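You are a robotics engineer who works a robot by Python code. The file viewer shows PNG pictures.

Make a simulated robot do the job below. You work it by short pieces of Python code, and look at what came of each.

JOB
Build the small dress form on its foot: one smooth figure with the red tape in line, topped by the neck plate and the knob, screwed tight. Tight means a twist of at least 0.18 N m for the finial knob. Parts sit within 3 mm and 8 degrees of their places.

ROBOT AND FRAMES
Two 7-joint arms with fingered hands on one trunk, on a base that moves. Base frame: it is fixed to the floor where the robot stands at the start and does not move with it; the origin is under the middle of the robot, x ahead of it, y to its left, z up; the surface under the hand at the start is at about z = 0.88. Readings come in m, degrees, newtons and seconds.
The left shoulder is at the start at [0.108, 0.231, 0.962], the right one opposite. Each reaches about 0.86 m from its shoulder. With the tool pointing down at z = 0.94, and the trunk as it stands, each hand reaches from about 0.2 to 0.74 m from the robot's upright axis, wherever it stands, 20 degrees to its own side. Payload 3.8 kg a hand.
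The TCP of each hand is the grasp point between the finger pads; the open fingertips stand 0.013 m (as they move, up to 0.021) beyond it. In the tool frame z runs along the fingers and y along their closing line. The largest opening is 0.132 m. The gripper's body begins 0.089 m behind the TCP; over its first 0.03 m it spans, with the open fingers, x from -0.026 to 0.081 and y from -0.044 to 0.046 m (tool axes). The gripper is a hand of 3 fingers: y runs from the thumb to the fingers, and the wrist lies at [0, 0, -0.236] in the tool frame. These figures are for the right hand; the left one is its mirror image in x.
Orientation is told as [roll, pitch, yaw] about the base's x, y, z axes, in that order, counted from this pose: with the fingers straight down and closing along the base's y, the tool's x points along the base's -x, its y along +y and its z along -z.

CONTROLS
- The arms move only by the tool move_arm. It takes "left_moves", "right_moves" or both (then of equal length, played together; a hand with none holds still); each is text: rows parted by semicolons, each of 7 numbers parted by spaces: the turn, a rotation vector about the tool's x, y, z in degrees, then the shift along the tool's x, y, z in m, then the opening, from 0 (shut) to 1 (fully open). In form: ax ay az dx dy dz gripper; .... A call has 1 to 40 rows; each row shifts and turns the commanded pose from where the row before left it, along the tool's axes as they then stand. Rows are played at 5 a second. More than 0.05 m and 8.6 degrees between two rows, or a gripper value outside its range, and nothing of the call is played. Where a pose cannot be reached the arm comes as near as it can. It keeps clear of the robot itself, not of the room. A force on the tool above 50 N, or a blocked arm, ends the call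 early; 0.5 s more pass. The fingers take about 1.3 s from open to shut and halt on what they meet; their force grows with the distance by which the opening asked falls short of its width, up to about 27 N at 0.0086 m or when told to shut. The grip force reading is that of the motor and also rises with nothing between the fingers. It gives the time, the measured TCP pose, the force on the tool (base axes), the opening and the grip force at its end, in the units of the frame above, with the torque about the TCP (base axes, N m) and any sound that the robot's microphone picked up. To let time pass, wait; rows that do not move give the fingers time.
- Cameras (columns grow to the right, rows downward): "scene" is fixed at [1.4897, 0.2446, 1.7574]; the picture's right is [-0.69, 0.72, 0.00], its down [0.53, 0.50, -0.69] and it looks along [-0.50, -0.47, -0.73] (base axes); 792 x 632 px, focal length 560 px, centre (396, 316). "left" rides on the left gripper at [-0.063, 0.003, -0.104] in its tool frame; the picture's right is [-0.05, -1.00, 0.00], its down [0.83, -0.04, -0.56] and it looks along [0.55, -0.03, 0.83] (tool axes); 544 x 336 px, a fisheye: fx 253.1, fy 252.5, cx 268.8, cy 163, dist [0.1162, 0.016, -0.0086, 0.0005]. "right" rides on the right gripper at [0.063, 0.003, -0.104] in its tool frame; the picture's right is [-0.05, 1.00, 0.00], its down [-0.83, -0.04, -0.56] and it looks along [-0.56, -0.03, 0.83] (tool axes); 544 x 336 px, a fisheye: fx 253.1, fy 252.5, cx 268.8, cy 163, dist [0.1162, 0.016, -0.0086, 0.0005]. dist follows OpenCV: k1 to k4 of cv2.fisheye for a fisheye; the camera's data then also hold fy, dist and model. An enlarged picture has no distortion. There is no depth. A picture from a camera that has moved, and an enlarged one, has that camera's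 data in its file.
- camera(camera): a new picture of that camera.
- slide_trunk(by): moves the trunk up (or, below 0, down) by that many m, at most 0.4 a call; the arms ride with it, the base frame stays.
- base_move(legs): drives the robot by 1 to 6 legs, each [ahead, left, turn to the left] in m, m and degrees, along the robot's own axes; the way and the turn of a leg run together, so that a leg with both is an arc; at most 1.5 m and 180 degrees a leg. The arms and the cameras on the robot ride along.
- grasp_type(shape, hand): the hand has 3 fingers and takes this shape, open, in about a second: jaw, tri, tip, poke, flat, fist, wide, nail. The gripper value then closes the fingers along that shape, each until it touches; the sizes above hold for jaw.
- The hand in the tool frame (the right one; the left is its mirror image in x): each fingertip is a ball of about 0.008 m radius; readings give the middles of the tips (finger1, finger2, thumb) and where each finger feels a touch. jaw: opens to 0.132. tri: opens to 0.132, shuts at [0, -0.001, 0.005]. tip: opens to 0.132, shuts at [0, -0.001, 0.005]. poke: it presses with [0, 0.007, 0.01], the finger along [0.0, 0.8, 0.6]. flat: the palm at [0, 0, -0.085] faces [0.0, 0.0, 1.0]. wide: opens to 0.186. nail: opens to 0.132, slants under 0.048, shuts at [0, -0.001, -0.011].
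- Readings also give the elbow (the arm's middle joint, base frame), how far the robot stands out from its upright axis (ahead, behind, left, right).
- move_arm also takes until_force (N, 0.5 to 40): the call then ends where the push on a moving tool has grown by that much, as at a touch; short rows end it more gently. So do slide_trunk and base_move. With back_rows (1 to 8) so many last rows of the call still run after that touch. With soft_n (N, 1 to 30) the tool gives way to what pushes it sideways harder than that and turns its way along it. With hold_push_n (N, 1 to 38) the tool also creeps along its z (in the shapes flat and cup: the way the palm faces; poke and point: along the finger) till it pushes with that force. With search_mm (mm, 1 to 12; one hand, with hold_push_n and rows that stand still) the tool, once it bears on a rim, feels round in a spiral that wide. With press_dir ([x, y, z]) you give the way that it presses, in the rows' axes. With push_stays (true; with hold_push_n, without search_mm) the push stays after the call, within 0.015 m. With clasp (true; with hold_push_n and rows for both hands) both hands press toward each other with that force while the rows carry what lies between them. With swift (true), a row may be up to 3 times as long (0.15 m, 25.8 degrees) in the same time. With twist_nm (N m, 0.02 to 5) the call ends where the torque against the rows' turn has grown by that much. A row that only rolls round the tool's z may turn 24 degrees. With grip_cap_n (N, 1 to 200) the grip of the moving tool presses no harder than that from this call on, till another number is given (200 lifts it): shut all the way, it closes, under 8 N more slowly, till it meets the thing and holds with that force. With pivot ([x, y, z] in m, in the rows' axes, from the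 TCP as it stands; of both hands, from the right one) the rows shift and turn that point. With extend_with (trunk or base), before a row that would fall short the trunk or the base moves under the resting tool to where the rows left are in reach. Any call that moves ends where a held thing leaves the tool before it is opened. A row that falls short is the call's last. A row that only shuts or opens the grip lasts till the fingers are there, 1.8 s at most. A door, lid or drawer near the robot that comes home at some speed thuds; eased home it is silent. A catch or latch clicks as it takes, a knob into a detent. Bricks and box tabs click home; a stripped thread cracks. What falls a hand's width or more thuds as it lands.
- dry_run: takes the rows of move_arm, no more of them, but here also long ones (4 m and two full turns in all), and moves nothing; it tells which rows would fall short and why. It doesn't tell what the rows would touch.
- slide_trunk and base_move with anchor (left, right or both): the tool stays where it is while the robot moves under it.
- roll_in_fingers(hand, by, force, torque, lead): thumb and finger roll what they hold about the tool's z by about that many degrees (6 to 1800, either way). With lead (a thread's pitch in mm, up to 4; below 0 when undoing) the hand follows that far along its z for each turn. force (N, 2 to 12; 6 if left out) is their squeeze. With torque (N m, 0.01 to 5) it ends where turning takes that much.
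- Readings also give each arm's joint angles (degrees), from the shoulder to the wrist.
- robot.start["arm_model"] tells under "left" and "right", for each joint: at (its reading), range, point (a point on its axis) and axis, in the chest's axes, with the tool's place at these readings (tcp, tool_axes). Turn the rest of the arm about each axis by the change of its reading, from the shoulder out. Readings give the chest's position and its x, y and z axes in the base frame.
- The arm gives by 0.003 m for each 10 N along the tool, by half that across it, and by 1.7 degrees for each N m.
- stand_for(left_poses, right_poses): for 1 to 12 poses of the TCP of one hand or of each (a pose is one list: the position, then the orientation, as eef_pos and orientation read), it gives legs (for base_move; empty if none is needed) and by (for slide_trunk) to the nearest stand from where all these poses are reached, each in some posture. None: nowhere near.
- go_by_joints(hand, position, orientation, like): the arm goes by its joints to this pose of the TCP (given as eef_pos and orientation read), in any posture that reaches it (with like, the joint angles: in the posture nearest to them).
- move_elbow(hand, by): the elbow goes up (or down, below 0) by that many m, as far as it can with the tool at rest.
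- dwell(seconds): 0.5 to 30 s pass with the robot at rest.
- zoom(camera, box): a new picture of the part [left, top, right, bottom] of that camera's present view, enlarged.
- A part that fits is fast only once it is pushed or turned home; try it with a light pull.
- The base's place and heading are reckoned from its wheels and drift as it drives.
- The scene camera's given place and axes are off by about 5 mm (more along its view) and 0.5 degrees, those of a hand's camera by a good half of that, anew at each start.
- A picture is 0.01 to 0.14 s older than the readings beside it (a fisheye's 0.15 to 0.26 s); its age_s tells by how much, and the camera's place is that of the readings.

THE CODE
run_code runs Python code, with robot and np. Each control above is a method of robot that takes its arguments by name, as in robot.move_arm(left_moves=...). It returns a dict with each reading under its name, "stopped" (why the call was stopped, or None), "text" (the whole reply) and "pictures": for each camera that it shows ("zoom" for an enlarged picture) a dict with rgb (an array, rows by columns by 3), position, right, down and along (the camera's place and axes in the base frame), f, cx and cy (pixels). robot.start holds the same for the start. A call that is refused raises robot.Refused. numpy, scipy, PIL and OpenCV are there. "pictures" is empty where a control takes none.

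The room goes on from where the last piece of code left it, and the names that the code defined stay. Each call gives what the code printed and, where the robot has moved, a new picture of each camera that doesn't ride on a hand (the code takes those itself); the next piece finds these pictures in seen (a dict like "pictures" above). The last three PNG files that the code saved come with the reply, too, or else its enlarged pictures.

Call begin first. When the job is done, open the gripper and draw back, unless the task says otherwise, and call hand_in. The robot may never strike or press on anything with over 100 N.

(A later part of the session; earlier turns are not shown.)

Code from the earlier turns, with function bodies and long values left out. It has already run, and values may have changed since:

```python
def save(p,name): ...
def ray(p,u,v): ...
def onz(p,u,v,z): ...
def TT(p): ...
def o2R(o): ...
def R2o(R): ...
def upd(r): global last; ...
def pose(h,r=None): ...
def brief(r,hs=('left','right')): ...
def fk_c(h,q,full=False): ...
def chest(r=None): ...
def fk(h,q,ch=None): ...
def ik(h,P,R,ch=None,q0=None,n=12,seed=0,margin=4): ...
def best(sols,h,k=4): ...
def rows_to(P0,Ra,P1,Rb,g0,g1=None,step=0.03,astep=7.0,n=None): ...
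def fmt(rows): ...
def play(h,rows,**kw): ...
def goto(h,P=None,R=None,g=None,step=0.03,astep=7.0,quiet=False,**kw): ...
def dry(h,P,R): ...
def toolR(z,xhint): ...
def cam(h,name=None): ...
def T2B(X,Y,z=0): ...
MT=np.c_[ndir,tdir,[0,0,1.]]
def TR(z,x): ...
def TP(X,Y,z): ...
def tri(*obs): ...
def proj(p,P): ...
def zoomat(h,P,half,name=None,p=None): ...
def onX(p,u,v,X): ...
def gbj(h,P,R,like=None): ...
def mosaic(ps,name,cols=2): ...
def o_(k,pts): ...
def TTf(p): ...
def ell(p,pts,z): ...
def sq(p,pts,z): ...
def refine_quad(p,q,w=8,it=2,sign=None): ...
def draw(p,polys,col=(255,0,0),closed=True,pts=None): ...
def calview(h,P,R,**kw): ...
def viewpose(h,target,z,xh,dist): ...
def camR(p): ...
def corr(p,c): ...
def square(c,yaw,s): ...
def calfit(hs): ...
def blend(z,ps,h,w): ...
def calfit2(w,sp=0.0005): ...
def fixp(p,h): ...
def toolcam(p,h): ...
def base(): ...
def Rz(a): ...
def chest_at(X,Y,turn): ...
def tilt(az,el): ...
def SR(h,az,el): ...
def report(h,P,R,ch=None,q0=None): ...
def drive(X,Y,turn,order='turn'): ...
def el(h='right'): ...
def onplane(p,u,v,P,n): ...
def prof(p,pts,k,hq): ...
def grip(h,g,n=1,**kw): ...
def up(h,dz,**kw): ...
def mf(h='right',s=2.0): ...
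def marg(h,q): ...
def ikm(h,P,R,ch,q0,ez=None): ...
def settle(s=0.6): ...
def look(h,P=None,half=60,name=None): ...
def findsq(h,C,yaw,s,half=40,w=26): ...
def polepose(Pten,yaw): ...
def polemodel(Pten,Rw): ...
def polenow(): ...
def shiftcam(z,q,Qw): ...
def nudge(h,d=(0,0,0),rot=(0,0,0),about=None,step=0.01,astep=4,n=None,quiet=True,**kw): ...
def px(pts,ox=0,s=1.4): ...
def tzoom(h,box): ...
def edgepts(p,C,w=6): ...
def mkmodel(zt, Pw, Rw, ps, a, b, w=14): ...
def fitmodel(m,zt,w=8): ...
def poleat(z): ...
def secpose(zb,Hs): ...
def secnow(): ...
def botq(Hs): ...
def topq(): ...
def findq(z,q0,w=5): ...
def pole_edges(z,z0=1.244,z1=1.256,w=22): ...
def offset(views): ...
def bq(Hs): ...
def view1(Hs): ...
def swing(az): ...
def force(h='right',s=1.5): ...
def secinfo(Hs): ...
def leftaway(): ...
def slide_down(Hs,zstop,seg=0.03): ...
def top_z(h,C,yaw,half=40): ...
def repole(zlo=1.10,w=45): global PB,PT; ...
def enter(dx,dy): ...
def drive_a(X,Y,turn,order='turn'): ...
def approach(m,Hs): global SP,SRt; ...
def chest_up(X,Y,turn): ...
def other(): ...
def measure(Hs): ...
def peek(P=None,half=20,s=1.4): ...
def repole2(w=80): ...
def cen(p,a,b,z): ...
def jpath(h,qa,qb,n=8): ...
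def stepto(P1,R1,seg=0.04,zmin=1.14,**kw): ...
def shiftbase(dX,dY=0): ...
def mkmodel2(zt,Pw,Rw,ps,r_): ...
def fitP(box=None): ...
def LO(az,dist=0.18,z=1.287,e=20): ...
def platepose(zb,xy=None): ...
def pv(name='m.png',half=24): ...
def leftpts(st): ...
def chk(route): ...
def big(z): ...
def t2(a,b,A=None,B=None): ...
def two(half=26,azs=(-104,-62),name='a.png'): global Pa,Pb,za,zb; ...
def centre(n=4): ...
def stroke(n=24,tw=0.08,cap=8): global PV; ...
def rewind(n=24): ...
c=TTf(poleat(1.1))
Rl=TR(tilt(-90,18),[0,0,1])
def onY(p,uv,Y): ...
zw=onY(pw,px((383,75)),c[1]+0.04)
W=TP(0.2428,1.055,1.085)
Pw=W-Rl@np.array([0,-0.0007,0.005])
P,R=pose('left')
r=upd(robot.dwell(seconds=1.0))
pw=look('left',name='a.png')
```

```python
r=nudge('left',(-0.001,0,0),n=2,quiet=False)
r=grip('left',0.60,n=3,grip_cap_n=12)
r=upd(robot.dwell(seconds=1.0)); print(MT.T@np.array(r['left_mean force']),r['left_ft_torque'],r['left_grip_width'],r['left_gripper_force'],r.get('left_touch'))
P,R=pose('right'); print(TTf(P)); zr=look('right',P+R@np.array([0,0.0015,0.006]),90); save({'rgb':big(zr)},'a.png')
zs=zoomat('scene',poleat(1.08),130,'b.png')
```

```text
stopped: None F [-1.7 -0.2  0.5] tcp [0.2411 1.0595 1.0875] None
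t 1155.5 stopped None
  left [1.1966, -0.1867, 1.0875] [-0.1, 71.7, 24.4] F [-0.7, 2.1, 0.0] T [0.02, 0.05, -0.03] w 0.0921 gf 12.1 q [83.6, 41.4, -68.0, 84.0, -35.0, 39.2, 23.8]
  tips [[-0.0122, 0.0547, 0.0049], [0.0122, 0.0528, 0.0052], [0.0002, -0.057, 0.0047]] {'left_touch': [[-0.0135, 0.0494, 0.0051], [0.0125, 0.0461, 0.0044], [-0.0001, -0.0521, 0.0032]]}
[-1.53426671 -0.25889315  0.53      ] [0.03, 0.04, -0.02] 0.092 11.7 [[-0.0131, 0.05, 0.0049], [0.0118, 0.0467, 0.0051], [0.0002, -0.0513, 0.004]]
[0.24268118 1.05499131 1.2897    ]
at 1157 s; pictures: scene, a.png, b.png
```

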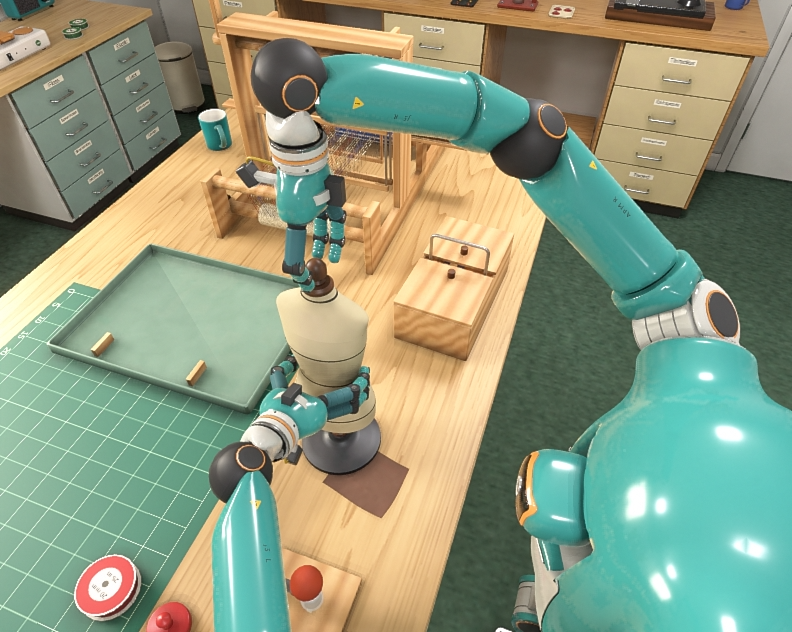

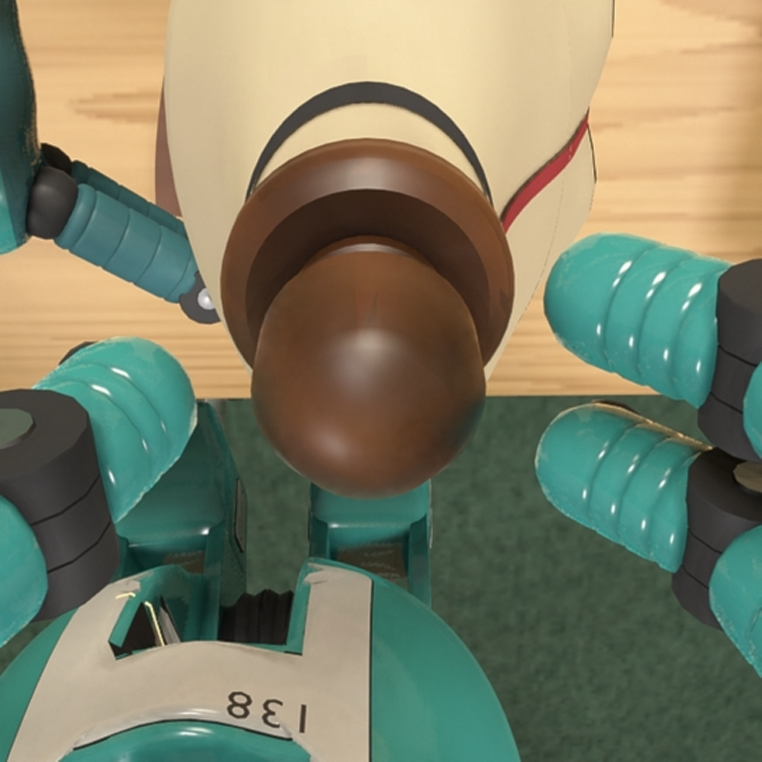

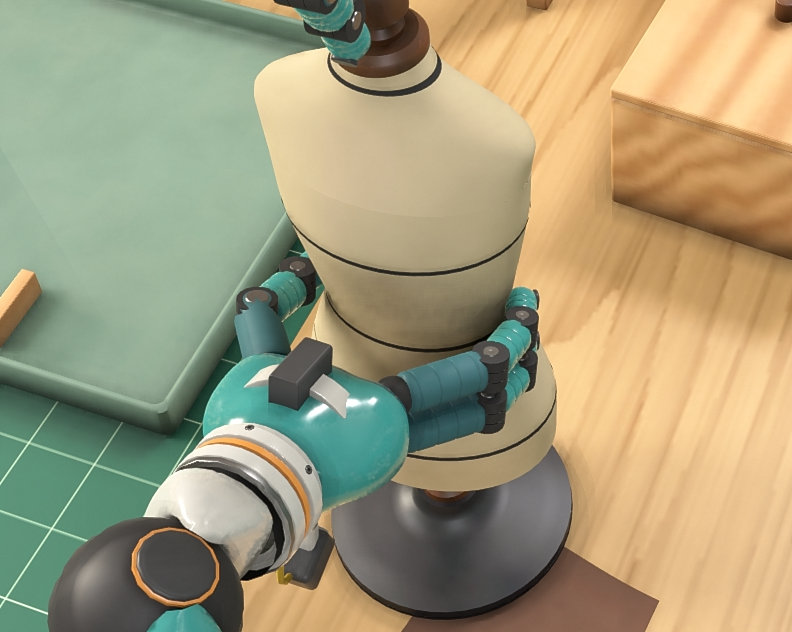

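```python
r=nudge('left',(-0.0012,0,0),n=2,quiet=False)
r=upd(robot.dwell(seconds=1.0)); print(MT.T@np.array(r['left_mean force']),r['left_ft_torque'])
r=nudge('right',(0,0.0005,-0.002),n=3,quiet=False)
P,R=pose('right'); print(TTf(P)); zr=look('right',P+R@np.array([0,0.0015,0.006]),90); save({'rgb':big(zr)},'a.png')
zs=zoomat('scene',poleat(1.08),130,'b.png')
```

```text
stopped: None F [-0.3 -0.2  0.1] tcp [0.2403 1.0595 1.0875] None
[-0.53136181  0.0874907   0.17      ] [0.03, -0.05, 0.02]
  stopped: None F [-0.8  0.1 -0.1] tcp [0.2431 1.0547 1.2864] None
[0.24309511 1.05469356 1.2864    ]
at 1160 s; pictures: scene, a.png, b.png
```

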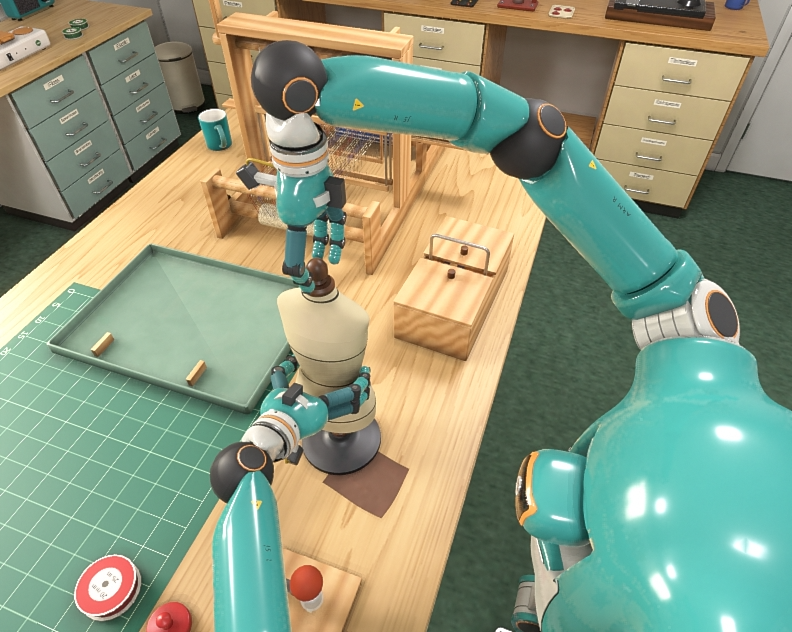

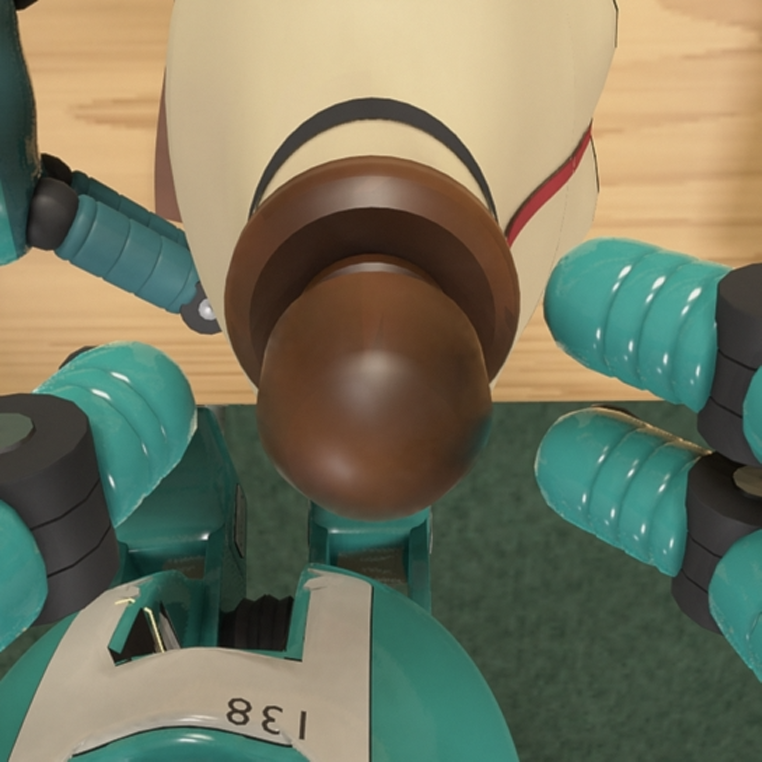

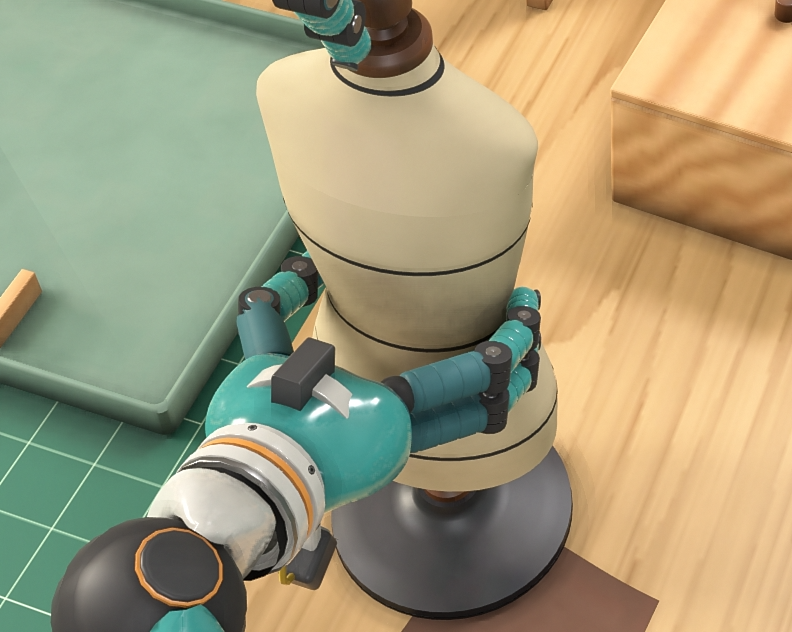

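```python
def tq(n=6):
    T=[];TL=[];F=[];FL=[]
    for i in range(n):
        r=upd(robot.dwell(seconds=0.5)); T.append(r['right_ft_torque']); TL.append(r['left_ft_torque']); F.append(r['right_mean force']); FL.append(r['left_mean force'])
    T=np.mean(T,0); TL=np.mean(TL,0)
    print('  Tr',T.round(3),'Tl',TL.round(3),'Fr',(MT.T@np.mean(F,0)).round(1),'Fl',(MT.T@np.mean(FL,0)).round(1),'yaw',r['right_orientation'][2],'w',r['right_grip_width'],r.get('sound')); return T[2]
T0=tq()
r=grip('right',0.0,n=2,grip_cap_n=8)
r=grip('right',0.0,n=2,grip_cap_n=18)
cc,sd=centre(1); PV=[float(cc[0]),float(cc[1]),0.0]; print(PV); tq(3)
r=play('right',[[0,0,4,0,0,0.001*4/360,0]]*25,twist_nm=0.08,pivot=PV); brief(r,('right',)); print(r['stopped'],r.get('sound')); tq()
```

```text
Tr [ 0.003 -0.002 -0.012] Tl [-0.002 -0.003  0.012] Fr [ 0.  -0.   0.1] Fl [-0.7  0.2  0.1] yaw 117.5 w 0.0413 None
t 1165.1 stopped None
  right [1.1934, -0.1901, 1.2863] [-0.2, -0.3, 117.5] F [1.5, 0.5, -0.1] T [-0.01, -0.02, 0.01] w 0.0188 gf 5.6 q [133.3, 44.2, -92.2, 55.3, -55.0, 109.0, -47.4]
  tips [[0.0119, 0.0191, 0.0051], [-0.0125, 0.0183, 0.0054], [-0.0006, -0.0178, 0.0046]] {'left_touch': [[-0.0125, 0.0491, 0.0061], [0.0118, 0.0472, 0.0051], [0.0, -0.0507, 0.0039]], 'right_touch': [[0.0091, 0.0135, 0.0048], [-0.008, 0.0126, 0.0062], [-0.0005, -0.0107, 0.0049]]}
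t 1166.0 stopped None
  right [1.1938, -0.191, 1.2861] [-0.2, -0.3, 117.4] F [0.6, 0.2, 0.6] T [-0.02, 0.01, -0.03] w 0.0177 gf 15.3 q [133.3, 44.2, -92.2, 55.3, -55.0, 109.0, -47.4]
  tips [[0.0122, 0.0175, 0.0048], [-0.0125, 0.0183, 0.0054], [0.0008, -0.0175, 0.0034]] {'left_touch': [[-0.0131, 0.0488, 0.0059], [0.0115, 0.0476, 0.0052], [-0.0001, -0.0514, 0.0039]], 'right_touch': [[0.0088, 0.0141, 0.0051], [-0.0084, 0.0131, 0.0048], [-0.0001, -0.0113, 0.0057]]}
[-7.69532874370454e-05, 0.00214220764219378, 0.0]
  Tr [ 0.02  -0.013 -0.023] Tl [-0.037  0.003 -0.003] Fr [-0.2  1.4  0.3] Fl [-0.6 -1.1  0.2] yaw 117.4 w 0.0179 None
t 1173.4 stopped None
  right [1.1949, -0.193, 1.2857] [0.0, -0.2, 17.6] F [0.3, 0.5, -0.2] T [-0.02, 0.03, 0.07] w 0.0181 gf 17.6 q [140.1, 43.0, -109.1, 55.1, -43.6, 103.0, 47.0]
None None
  Tr [0.002 0.    0.028] Tl [ 0.002 -0.012 -0.003] Fr [ 0.9  0.3 -0. ] Fl [-1.4  0.  -0. ] yaw 17.7 w 0.0181 None
at 1176 s; pictures: scene
```

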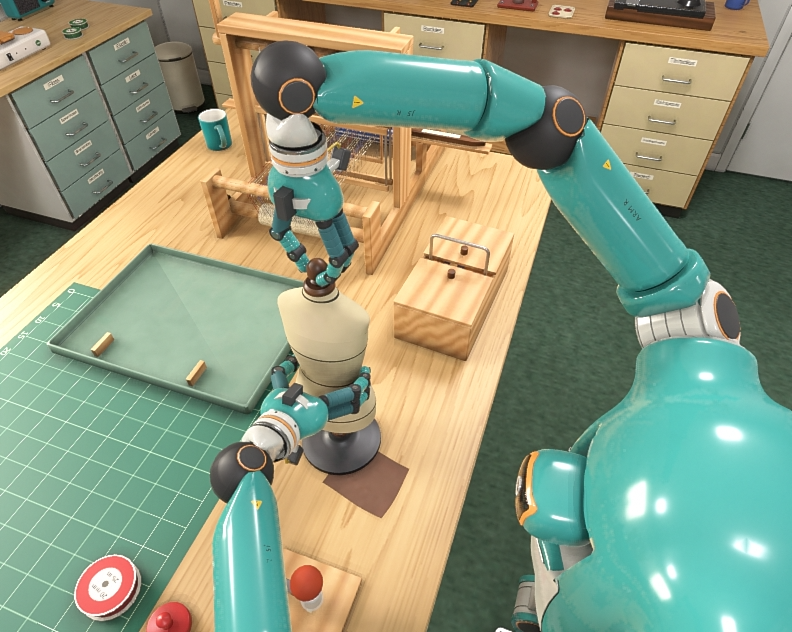

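```python
r=play('right',[[0,0,3,0,0,0.001*3/360,0]]*22,twist_nm=0.07,pivot=PV); brief(r,('right',)); print(r['stopped'],r.get('sound')); tq()
```

```text
t 1181.1 stopped None
  right [1.1901, -0.1935, 1.2866] [0.2, -0.2, -48.4] F [1.1, -0.7, 0.6] T [-0.02, -0.01, 0.04] w 0.0181 gf 18.3 q [144.4, 41.1, -120.8, 55.5, -35.1, 99.3, 108.8]
None None
  Tr [-0.005  0.022  0.06 ] Tl [ 0.025 -0.005 -0.023] Fr [ 0.8 -0.1 -0.1] Fl [-1.3  0.4 -0.1] yaw -48.4 w 0.0181 None
at 1184 s; pictures: scene
```

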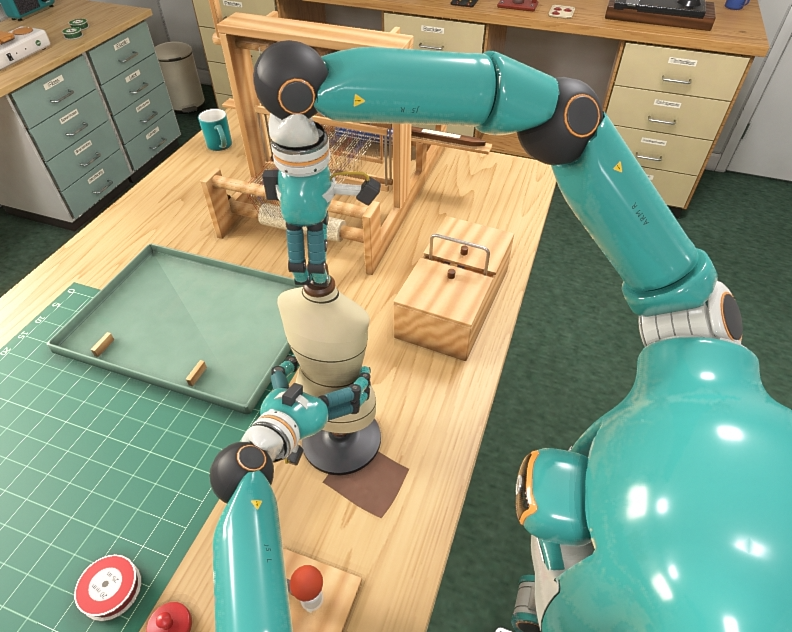

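```python
P,R=pose('right'); AX=P+R@np.array(PV)
o=rewind(18)
r=grip('right',0.0,n=2,grip_cap_n=8)
r=grip('right',0.0,n=2,grip_cap_n=20)
cc,sd=centre(1); PV=[float(cc[0]),float(cc[1]),0.0]; print(PV); tq(4)
for k in range(4):
    r=play('right',[[0,0,2,0,0,0,0]]*4,pivot=PV,twist_nm=0.12); print(k,r['stopped'],r.get('sound'))
    T=tq(5)
    if T>0.15 or r['stopped']: break
```

```text
axis in tool [0.0002 0.003  0.002 ] [136.4, 44.0, -97.5, 54.9, -51.5, 107.4, -27.3] None
t 1191.3 stopped None
  right [1.1954, -0.1927, 1.2876] [-0.1, -0.3, 95.5] F [-0.7, 0.3, 0.0] T [0.06, 0.01, 0.01] w 0.0202 gf 6.1 q [136.3, 43.9, -97.5, 54.8, -51.5, 107.4, -27.1]
  tips [[0.0114, 0.0169, 0.0053], [-0.0121, 0.0185, 0.0052], [0.0, -0.0193, 0.0043]] {'left_touch': [[-0.0129, 0.0495, 0.0067], [0.0124, 0.0469, 0.0051], [-0.0002, -0.0513, 0.0023]], 'right_touch': [[0.0078, 0.0128, 0.0061], [-0.0089, 0.0141, 0.0063], [0.0013, -0.0127, 0.0043]]}
t 1191.9 stopped None
  right [1.1954, -0.1928, 1.2875] [0.0, -0.2, 95.5] F [0.4, -0.1, -0.4] T [-0.02, 0.06, 0.02] w 0.0193 gf 17.6 q [136.3, 43.9, -97.5, 54.8, -51.5, 107.4, -27.1]
  tips [[0.0126, 0.0163, 0.005], [-0.0121, 0.0179, 0.005], [0.0008, -0.018, 0.0046]] {'left_touch': [[-0.0134, 0.049, 0.0059], [0.0117, 0.0479, 0.0053], [0.0004, -0.0515, 0.0037]], 'right_touch': [[0.0075, 0.012, 0.0062], [-0.0084, 0.0139, 0.0055], [0.0015, -0.0119, 0.004]]}
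[-0.0007468017180662521, 0.0017118734773522383, 0.0]
  Tr [0.02  0.035 0.028] Tl [ 0.038  0.003 -0.008] Fr [-0.3 -0.1 -0.1] Fl [-0.1  0.3  0.1] yaw 95.5 w 0.0195 None
0 None None
  Tr [-0.002  0.068  0.064] Tl [ 0.024 -0.008 -0.022] Fr [ 0.9 -0.1  0.2] Fl [-1.3  0.6 -0.1] yaw 87.8 w 0.0195 None
1 None None
  Tr [0.016 0.07  0.07 ] Tl [ 0.002 -0.008 -0.02 ] Fr [0.7 0.2 0. ] Fl [-1.3  0.2 -0.1] yaw 79.4 w 0.0195 None
2 None None
  Tr [0.024 0.046 0.052] Tl [-0.006 -0.024 -0.016] Fr [ 1.  -0.1  0.2] Fl [-1.4  0.3  0. ] yaw 71.7 w 0.0195 None
3 None None
  Tr [0.018 0.044 0.074] Tl [ 0.026 -0.006 -0.02 ] Fr [ 0.6 -0.4  0. ] Fl [-1.1  0.7  0. ] yaw 63.7 w 0.0195 None
at 1209 s; pictures: scene
```

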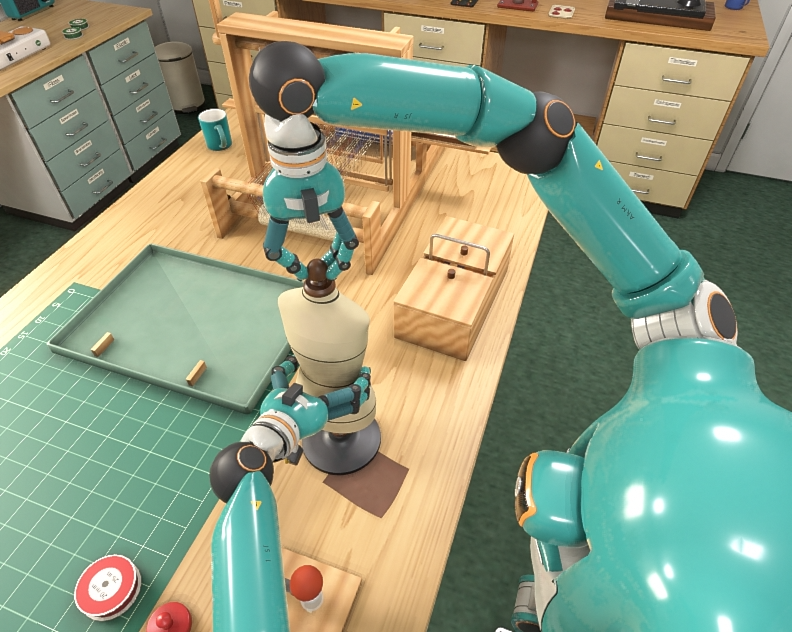

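```python
def kv():
    P,R=pose('right'); return big(look('right',P+R@np.array([0,0.0015,0.006]),62))
i1=kv()
for k in range(3):
    r=play('right',[[0,0,2.5,0,0,0,0]]*6,pivot=PV,twist_nm=0.12); print(k,r['stopped'],r.get('sound'))
    T=tq(5)
    if T>0.15 or r['stopped']: break
i2=kv(); mosaic([i1,i2],'a.png')
```

```text
0 None None
  Tr [0.    0.048 0.106] Tl [ 0.002 -0.02  -0.028] Fr [ 1.1 -0.7  0.1] Fl [-1.7  1.   0.1] yaw 48.6 w 0.0195 None
1 None None
  Tr [0.038 0.046 0.094] Tl [ 0.018  0.006 -0.04 ] Fr [ 0.6 -1.1  0.3] Fl [-1.3  1.3 -0. ] yaw 33.8 w 0.0195 None
2 None None
  Tr [0.044 0.018 0.12 ] Tl [ 0.012 -0.02  -0.046] Fr [ 0.5 -0.3  0.2] Fl [-0.9  0.6  0.1] yaw 18.9 w 0.0195 None
at 1223 s; pictures: scene, a.png
```

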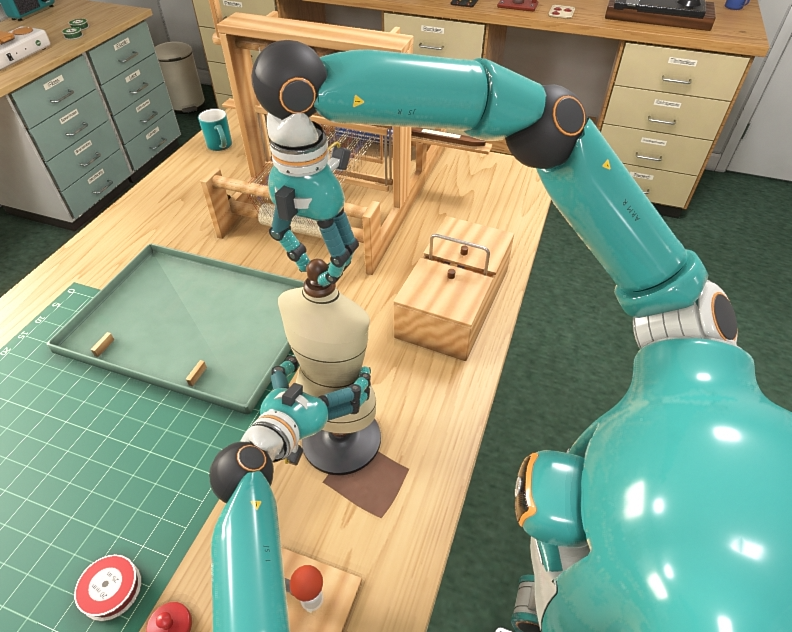

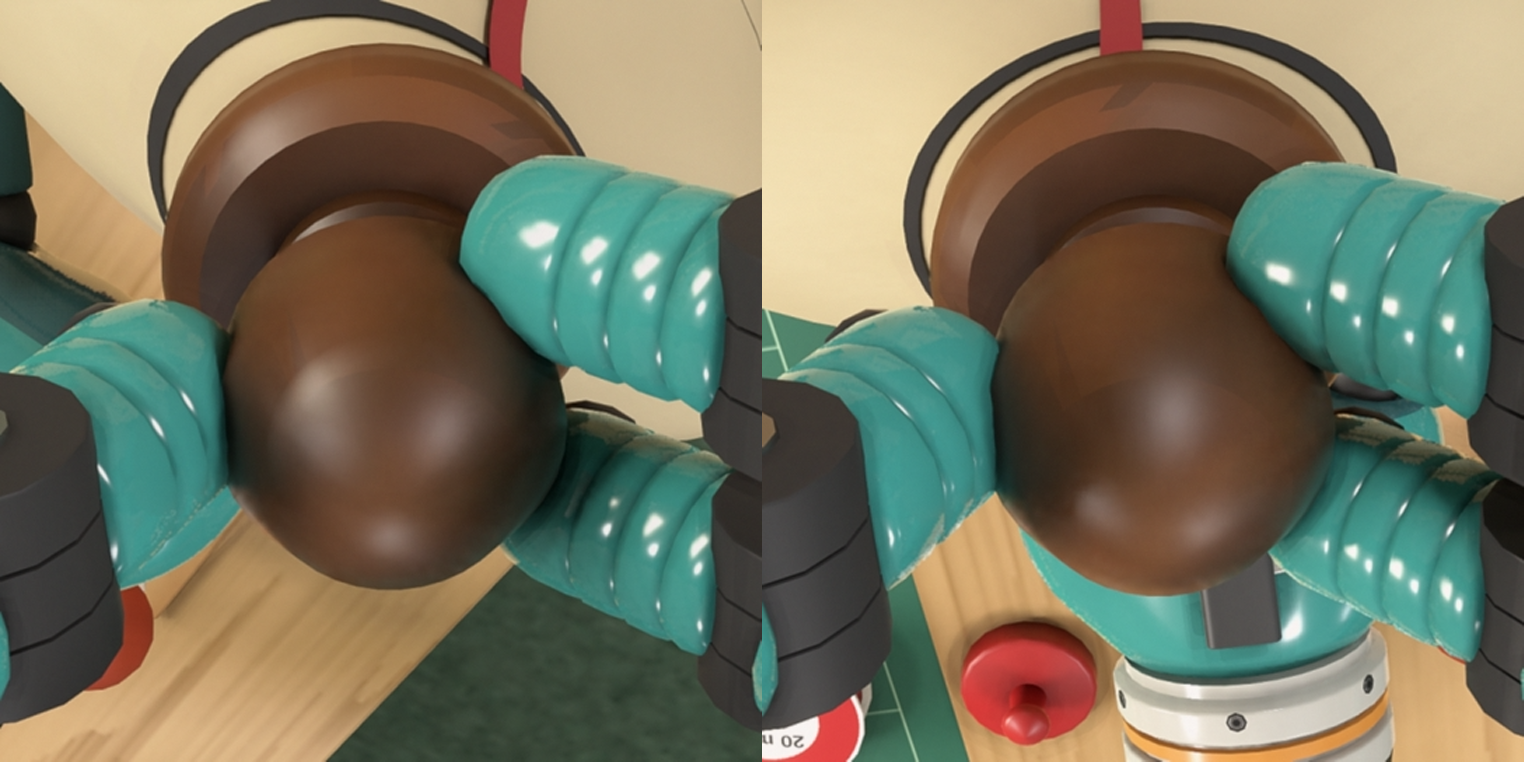

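```python
for k in range(5):
    r=play('right',[[0,0,2.5,0,0,0,0]]*6,pivot=PV,twist_nm=0.12); print(k,r['stopped'],r.get('sound'),r['right_joint angles'][6])
    T=tq(6)
    if T>0.22 or r['stopped'] or r.get('sound'): break
i3=kv(); mosaic([i2,i3],'a.png')
```

```text
0 None None 60.2
  Tr [0.052 0.033 0.142] Tl [ 0.027 -0.003 -0.068] Fr [ 0.1 -1.3  0.1] Fl [-0.4  2.  -0. ] yaw 3.8 w 0.0194 None
1 None None 74.5
  Tr [0.05  0.013 0.158] Tl [ 0.058  0.003 -0.12 ] Fr [ 0.4 -0.4  0.2] Fl [-1.   0.8  0.1] yaw -11.4 w 0.0195 None
2 None None 88.6
  Tr [ 0.017 -0.013  0.167] Tl [ 0.08   0.017 -0.11 ] Fr [-0.  -1.2 -0. ] Fl [-0.3  1.5  0. ] yaw -26.1 w 0.0186 None
3 None None 102.8
  Tr [0.01  0.    0.198] Tl [ 0.115  0.042 -0.115] Fr [-1.1 -0.8 -0.1] Fl [0.5 1.3 0.2] yaw -41.1 w 0.0188 None
4 None None 116.4
  Tr [0.018 0.    0.203] Tl [ 0.135  0.065 -0.188] Fr [-1.1  0.1 -1. ] Fl [ 1.3 -0.3 -0.3] yaw -56.2 w 0.0191 None
at 1246 s; pictures: scene, a.png
```

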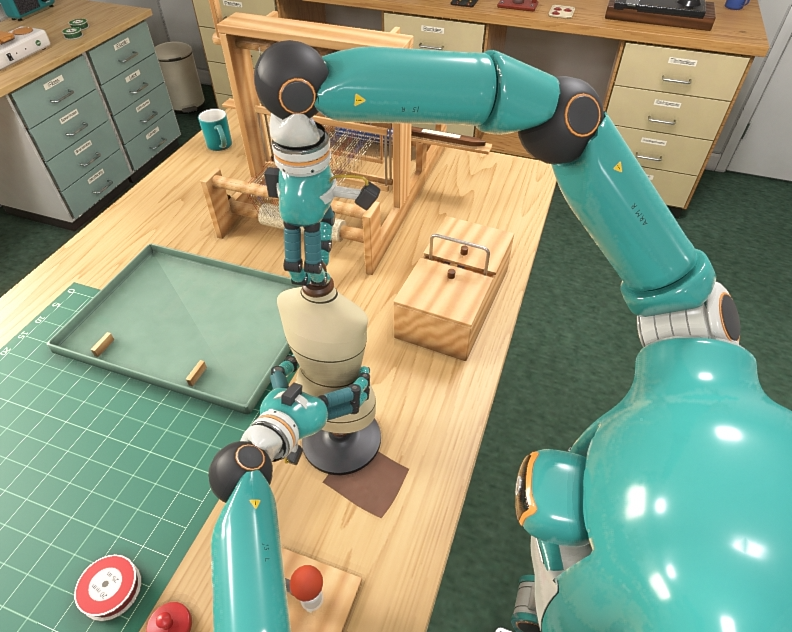

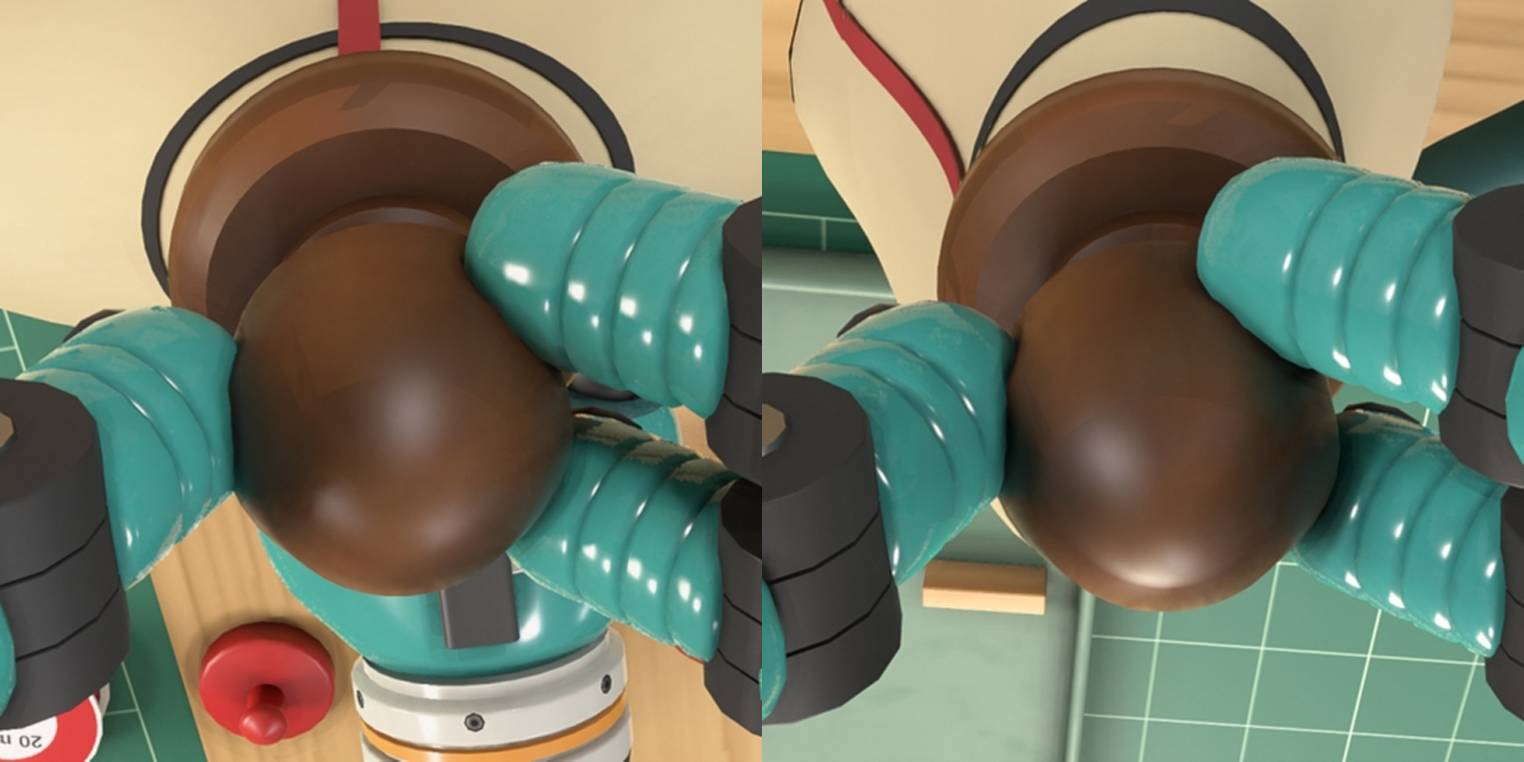

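```python
r=play('right',[[0,0,-1.5,0,0,0,0]]*3,pivot=PV); tq(3)
o=rewind(17)
P,R=pose('right'); i0=kv()
print(TTf(P))
save({'rgb':i0},'a.png')
```

```text
Tr [-0.023  0.02   0.033] Tl [ 0.083  0.057 -0.04 ] Fr [-0.3  0.1  0.1] Fl [-0.  -0.5 -0. ] yaw -52.0 w 0.0192 None
axis in tool [0.0007 0.0016 0.0009] [137.0, 44.3, -98.7, 55.7, -50.6, 106.6, -15.7] None
[0.24444419 1.05452036 1.2875    ]
at 1254 s; pictures: scene, a.png
```

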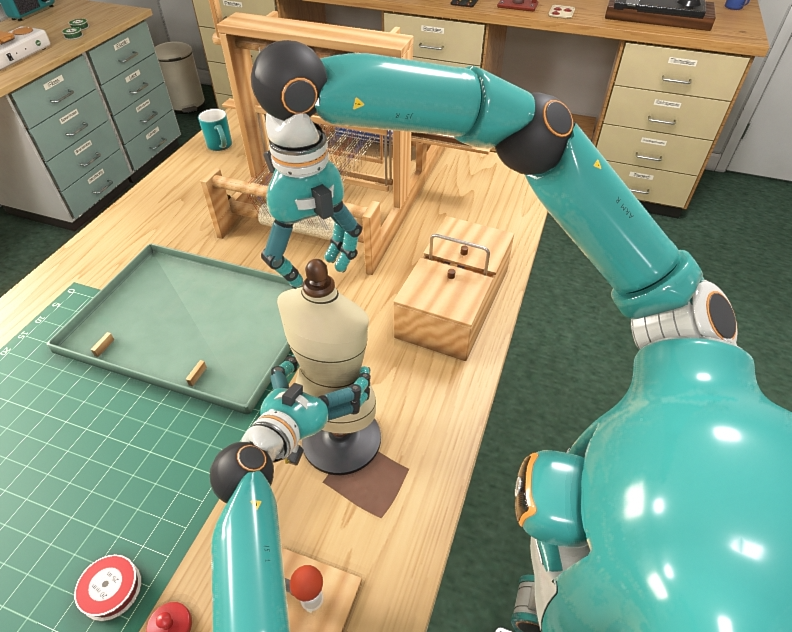

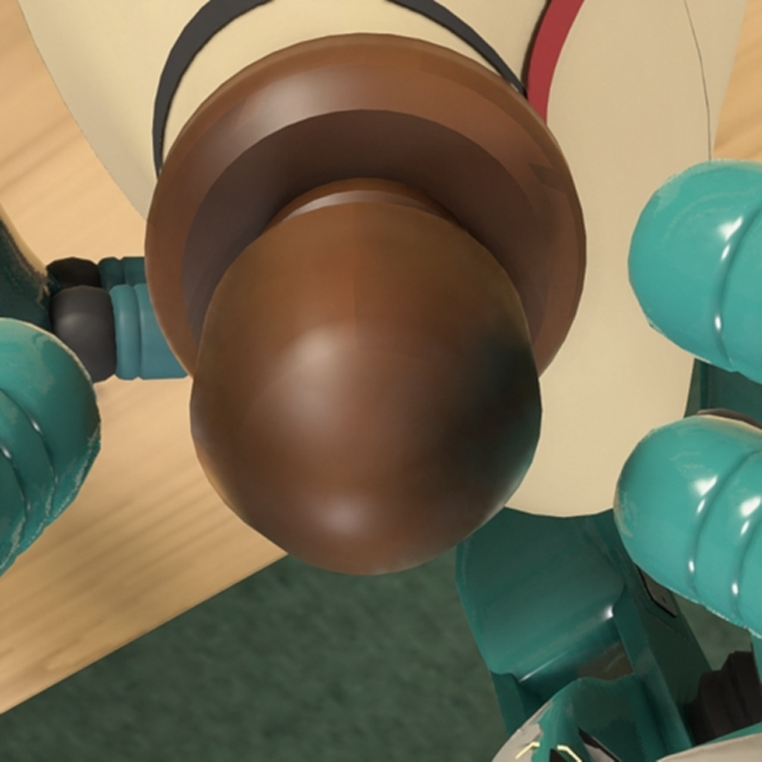

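```python
r=grip('right',0.0,n=2,grip_cap_n=8)
r=grip('right',0.0,n=2,grip_cap_n=27)
cc,sd=centre(1); PV=[float(cc[0]),float(cc[1]),0.0]; print(PV); tq(4)
i1=kv()
for k in range(6):
    r=play('right',[[0,0,2,0,0,0,0]]*6,pivot=PV); print(k,r['stopped'],r.get('sound'),r['right_joint angles'][6])
    T=tq(8)
    if T>0.255 or r['stopped'] or r.get('sound'): break
i3=kv(); mosaic([i1,i3],'a.png')
```

```text
t 1256.1 stopped None
  right [1.1937, -0.1917, 1.2872] [-0.2, -0.1, 84.1] F [-1.0, 0.4, -0.3] T [0.01, 0.05, -0.04] w 0.0223 gf 5.9 q [137.0, 44.3, -98.7, 55.7, -50.6, 106.6, -15.6]
  tips [[0.0124, 0.0168, 0.0052], [-0.0124, 0.0163, 0.0056], [-0.0007, -0.0211, 0.0041]] {'left_touch': [[-0.0132, 0.0495, 0.0047], [0.0127, 0.0461, 0.0049], [-0.0004, -0.051, 0.0028]], 'right_touch': [[0.0074, 0.0117, 0.0051], [-0.0079, 0.0106, 0.005], [0.0004, -0.0131, 0.0045]]}
t 1257.0 stopped None
  right [1.1936, -0.1917, 1.287] [-0.2, -0.2, 84.2] F [-0.9, 1.2, 0.4] T [0.01, 0.03, 0.04] w 0.0205 gf 24.7 q [137.0, 44.3, -98.7, 55.7, -50.5, 106.7, -15.6]
  tips [[0.0124, 0.0165, 0.0049], [-0.0124, 0.0145, 0.0052], [0.0002, -0.0193, 0.003]] {'left_touch': [[-0.0129, 0.0494, 0.0046], [0.0118, 0.046, 0.0055], [0.0005, -0.0501, 0.0036]], 'right_touch': [[0.0077, 0.0121, 0.0039], [-0.0082, 0.0108, 0.0056], [0.0009, -0.0132, 0.0021]]}
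[0.0012233855276568143, 0.0003300194570554984, 0.0]
  Tr [0.028 0.065 0.01 ] Tl [0.105 0.025 0.   ] Fr [-0.6 -0.2 -0.1] Fl [ 0.5  0.4 -0.6] yaw 84.2 w 0.0201 None
0 None None -4.6
  Tr [0.011 0.01  0.246] Tl [ 0.094  0.034 -0.219] Fr [-1.2  0.3  0.3] Fl [ 1.3 -0.6 -0.6] yaw 72.4 w 0.0203 None
1 None None 7.0
  Tr [0.005 0.057 0.256] Tl [ 0.12   0.042 -0.236] Fr [-1.5 -0.1  0.6] Fl [ 1.7 -0.1 -1. ] yaw 60.5 w 0.0203 None
at 1272 s; pictures: scene, a.png
```

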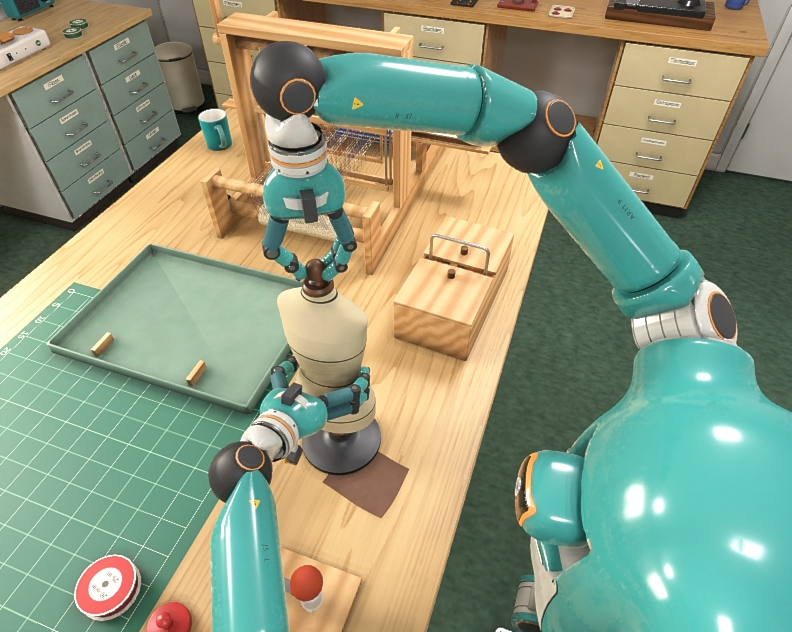

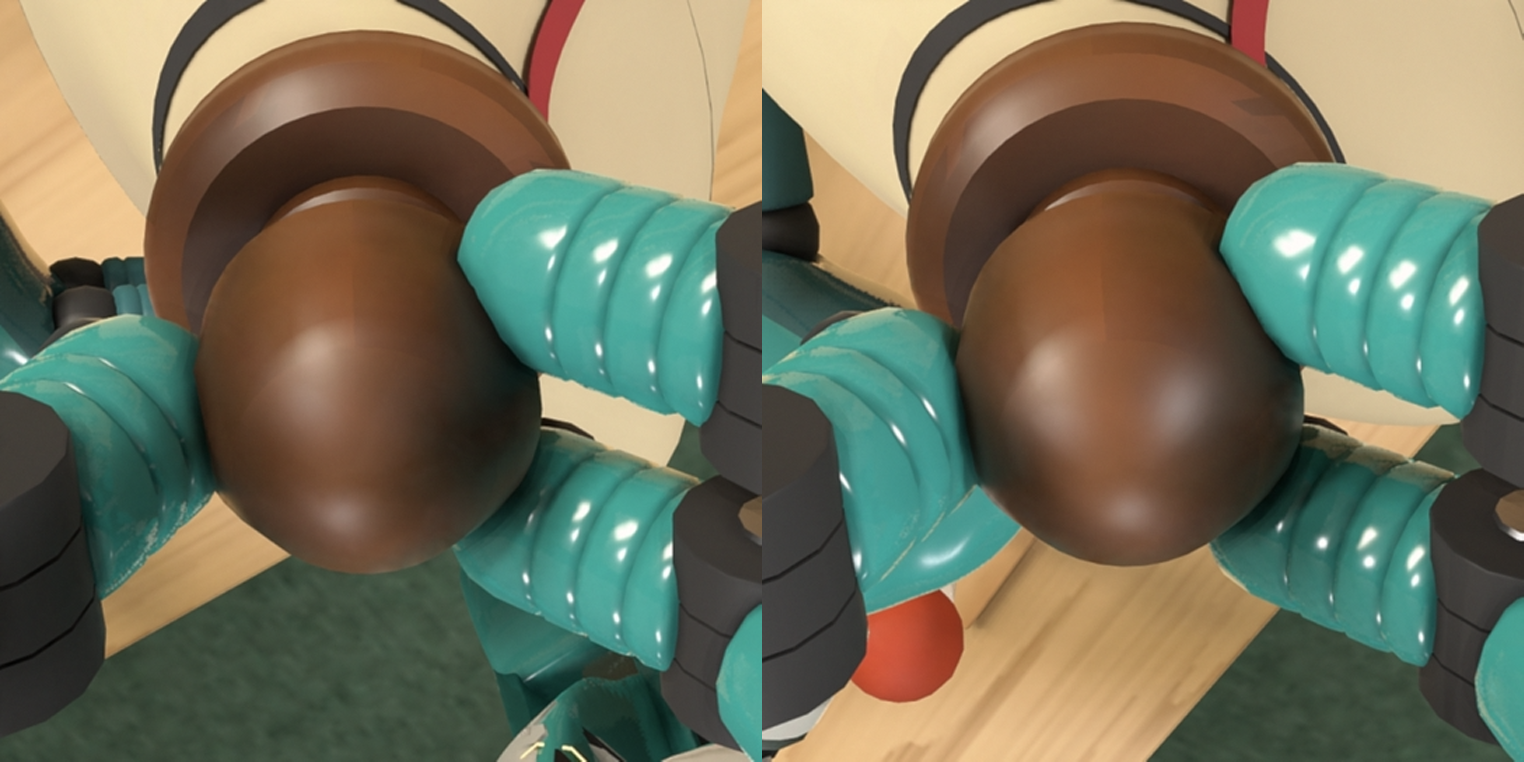

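```python
r=play('right',[[0,0,2,0,0,0,0]]*5,pivot=PV); print(r['stopped'],r.get('sound'))
T=tq(10)
r=play('right',[[0,0,-1.3,0,0,0,0]]*3,pivot=PV); tq(3)
r=grip('right',0.24); r=grip('right',0.5)
r=nudge('right',(0,0,0.035),step=0.008,quiet=False); el()
r=upd(robot.dwell(seconds=1.0)); print(MT.T@np.array(r['left_mean force']),r['left_ft_torque'])
```

```text
None None
  Tr [-0.013  0.039  0.315] Tl [ 0.112  0.031 -0.283] Fr [-0.8 -0.2  0. ] Fl [ 1.   0.2 -0.8] yaw 50.5 w 0.0203 None
  Tr [-0.007  0.047  0.093] Tl [ 0.127  0.047 -0.117] Fr [-0.8  0.4  0.4] Fl [ 0.8 -0.9 -0.5] yaw 53.8 w 0.0203 None
t 1282.3 stopped None
  right [1.1936, -0.1923, 1.2859] [0.1, -0.5, 53.7] F [-0.3, 0.3, -0.1] T [-0.01, -0.01, 0.0] w 0.0297 gf 0.0 q [138.3, 43.8, -102.4, 55.0, -48.0, 105.8, 13.4]
  tips [[0.0112, 0.0225, 0.0056], [-0.0118, 0.0207, 0.0041], [0.0, -0.0233, 0.0041]] {'left_touch': [[-0.0137, 0.0489, 0.0047], [0.012, 0.0461, 0.0052], [0.0002, -0.0509, 0.0018]]}
t 1283.1 stopped None
  right [1.1936, -0.1923, 1.286] [0.1, -0.5, 53.7] F [0.0, -0.2, 0.6] T [-0.01, -0.01, 0.02] w 0.0651 gf 0.1 q [138.3, 43.8, -102.4, 55.0, -48.0, 105.8, 13.4]
  tips [[0.0114, 0.0413, 0.0055], [-0.0121, 0.0402, 0.006], [0.0005, -0.0424, 0.004]] {'left_touch': [[-0.0136, 0.0487, 0.0051], [0.0121, 0.0457, 0.0044], [-0.0002, -0.0504, 0.0023]]}
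  stopped: None F [-0.7 -0.1 -0.1] tcp [0.2459 1.0565 1.3217] None
  elbow [0.022 0.903 1.43 ] tcp [0.2459 1.0565 1.3217]
[-8.23468145e-01  4.62588924e-04 -7.20000000e-01] [0.09, 0.01, 0.01]
at 1285 s; pictures: scene
```

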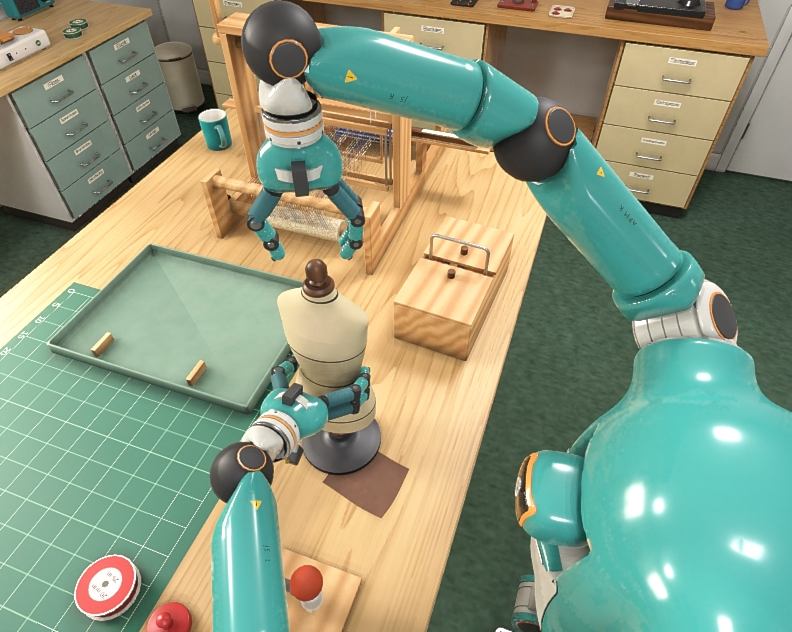

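```python
P,R=pose('right')
goto('right',P+R[:,0]*0.09,R,step=0.02); el()
r=grip('left',0.72,n=2); r=grip('left',0.80,n=2); r=grip('left',1.0,n=2)
P,R=pose('left')
r=goto('left',P-R[:,2]*0.12,R,step=0.015); el('left')
goto('right',TP(0.26,0.90,1.28),SR('right',-70,90)); el()
zs=zoomat('scene',poleat(1.10),140,'b.png')
```

```text
t 1286.8 stopped None
  right [1.142, -0.2647, 1.3222] [0.3, -0.5, 53.6] F [0.5, 0.0, -0.3] T [0.01, 0.0, 0.01] w 0.0651 gf 0.0 q [138.2, 36.2, -121.6, 24.3, -40.0, 115.4, -11.8]
  elbow [0.038 0.92  1.414] tcp [0.2897 0.9775 1.3222]
t 1287.7 stopped None
  left [1.1972, -0.1855, 1.0881] [-0.4, 72.1, 24.1] F [-1.2, -0.1, 0.3] T [-0.01, -0.04, 0.02] w 0.0945 gf 0.0 q [84.4, 42.2, -68.1, 85.3, -34.7, 38.3, 23.8]
  tips [[-0.0123, 0.0574, 0.0052], [0.0124, 0.0539, 0.0056], [-0.0004, -0.0604, 0.0034]] {}
t 1288.7 stopped None
  left [1.1972, -0.1855, 1.0879] [-0.4, 72.1, 24.1] F [-0.1, -0.1, 0.1] T [-0.01, 0.01, 0.02] w 0.1044 gf 0.0 q [84.4, 42.2, -68.1, 85.3, -34.7, 38.3, 23.8]
  tips [[-0.0118, 0.0613, 0.0043], [0.0126, 0.0598, 0.0054], [-0.0002, -0.0621, 0.0035]] {}
t 1289.9 stopped None
  left [1.1972, -0.1855, 1.0879] [-0.4, 72.1, 24.1] F [0.1, 0.2, 0.2] T [0.04, -0.03, 0.02] w 0.1305 gf 0.1 q [84.4, 42.2, -68.1, 85.3, -34.7, 38.3, 23.8]
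  tips [[-0.0125, 0.0736, 0.0046], [0.0123, 0.0733, 0.0044], [0.0002, -0.0746, 0.0038]] {}
t 1292.2 stopped None
  left [1.3, -0.1389, 1.1254] [-0.4, 72.1, 24.1] F [0.2, -1.0, 0.0] T [-0.01, 0.0, 0.02] w 0.1305 gf 0.1 q [80.4, 55.7, -62.6, 86.8, -28.7, 50.7, 19.7]
  elbow [0.006 1.58  1.182] tcp [0.2404 1.1734 1.1254]
t 1293.4 stopped None
  right [1.059, -0.2695, 1.2779] [-0.1, 0.0, 44.7] F [-0.3, 1.2, 0.5] T [-0.01, 0.05, 0.05] w 0.0651 gf 0.0 q [143.6, 57.4, -124.6, 59.9, -43.1, 100.7, 3.4]
  elbow [-0.016  0.804  1.438] tcp [0.2597 0.9    1.2779]
at 1293 s; pictures: scene, b.png
```

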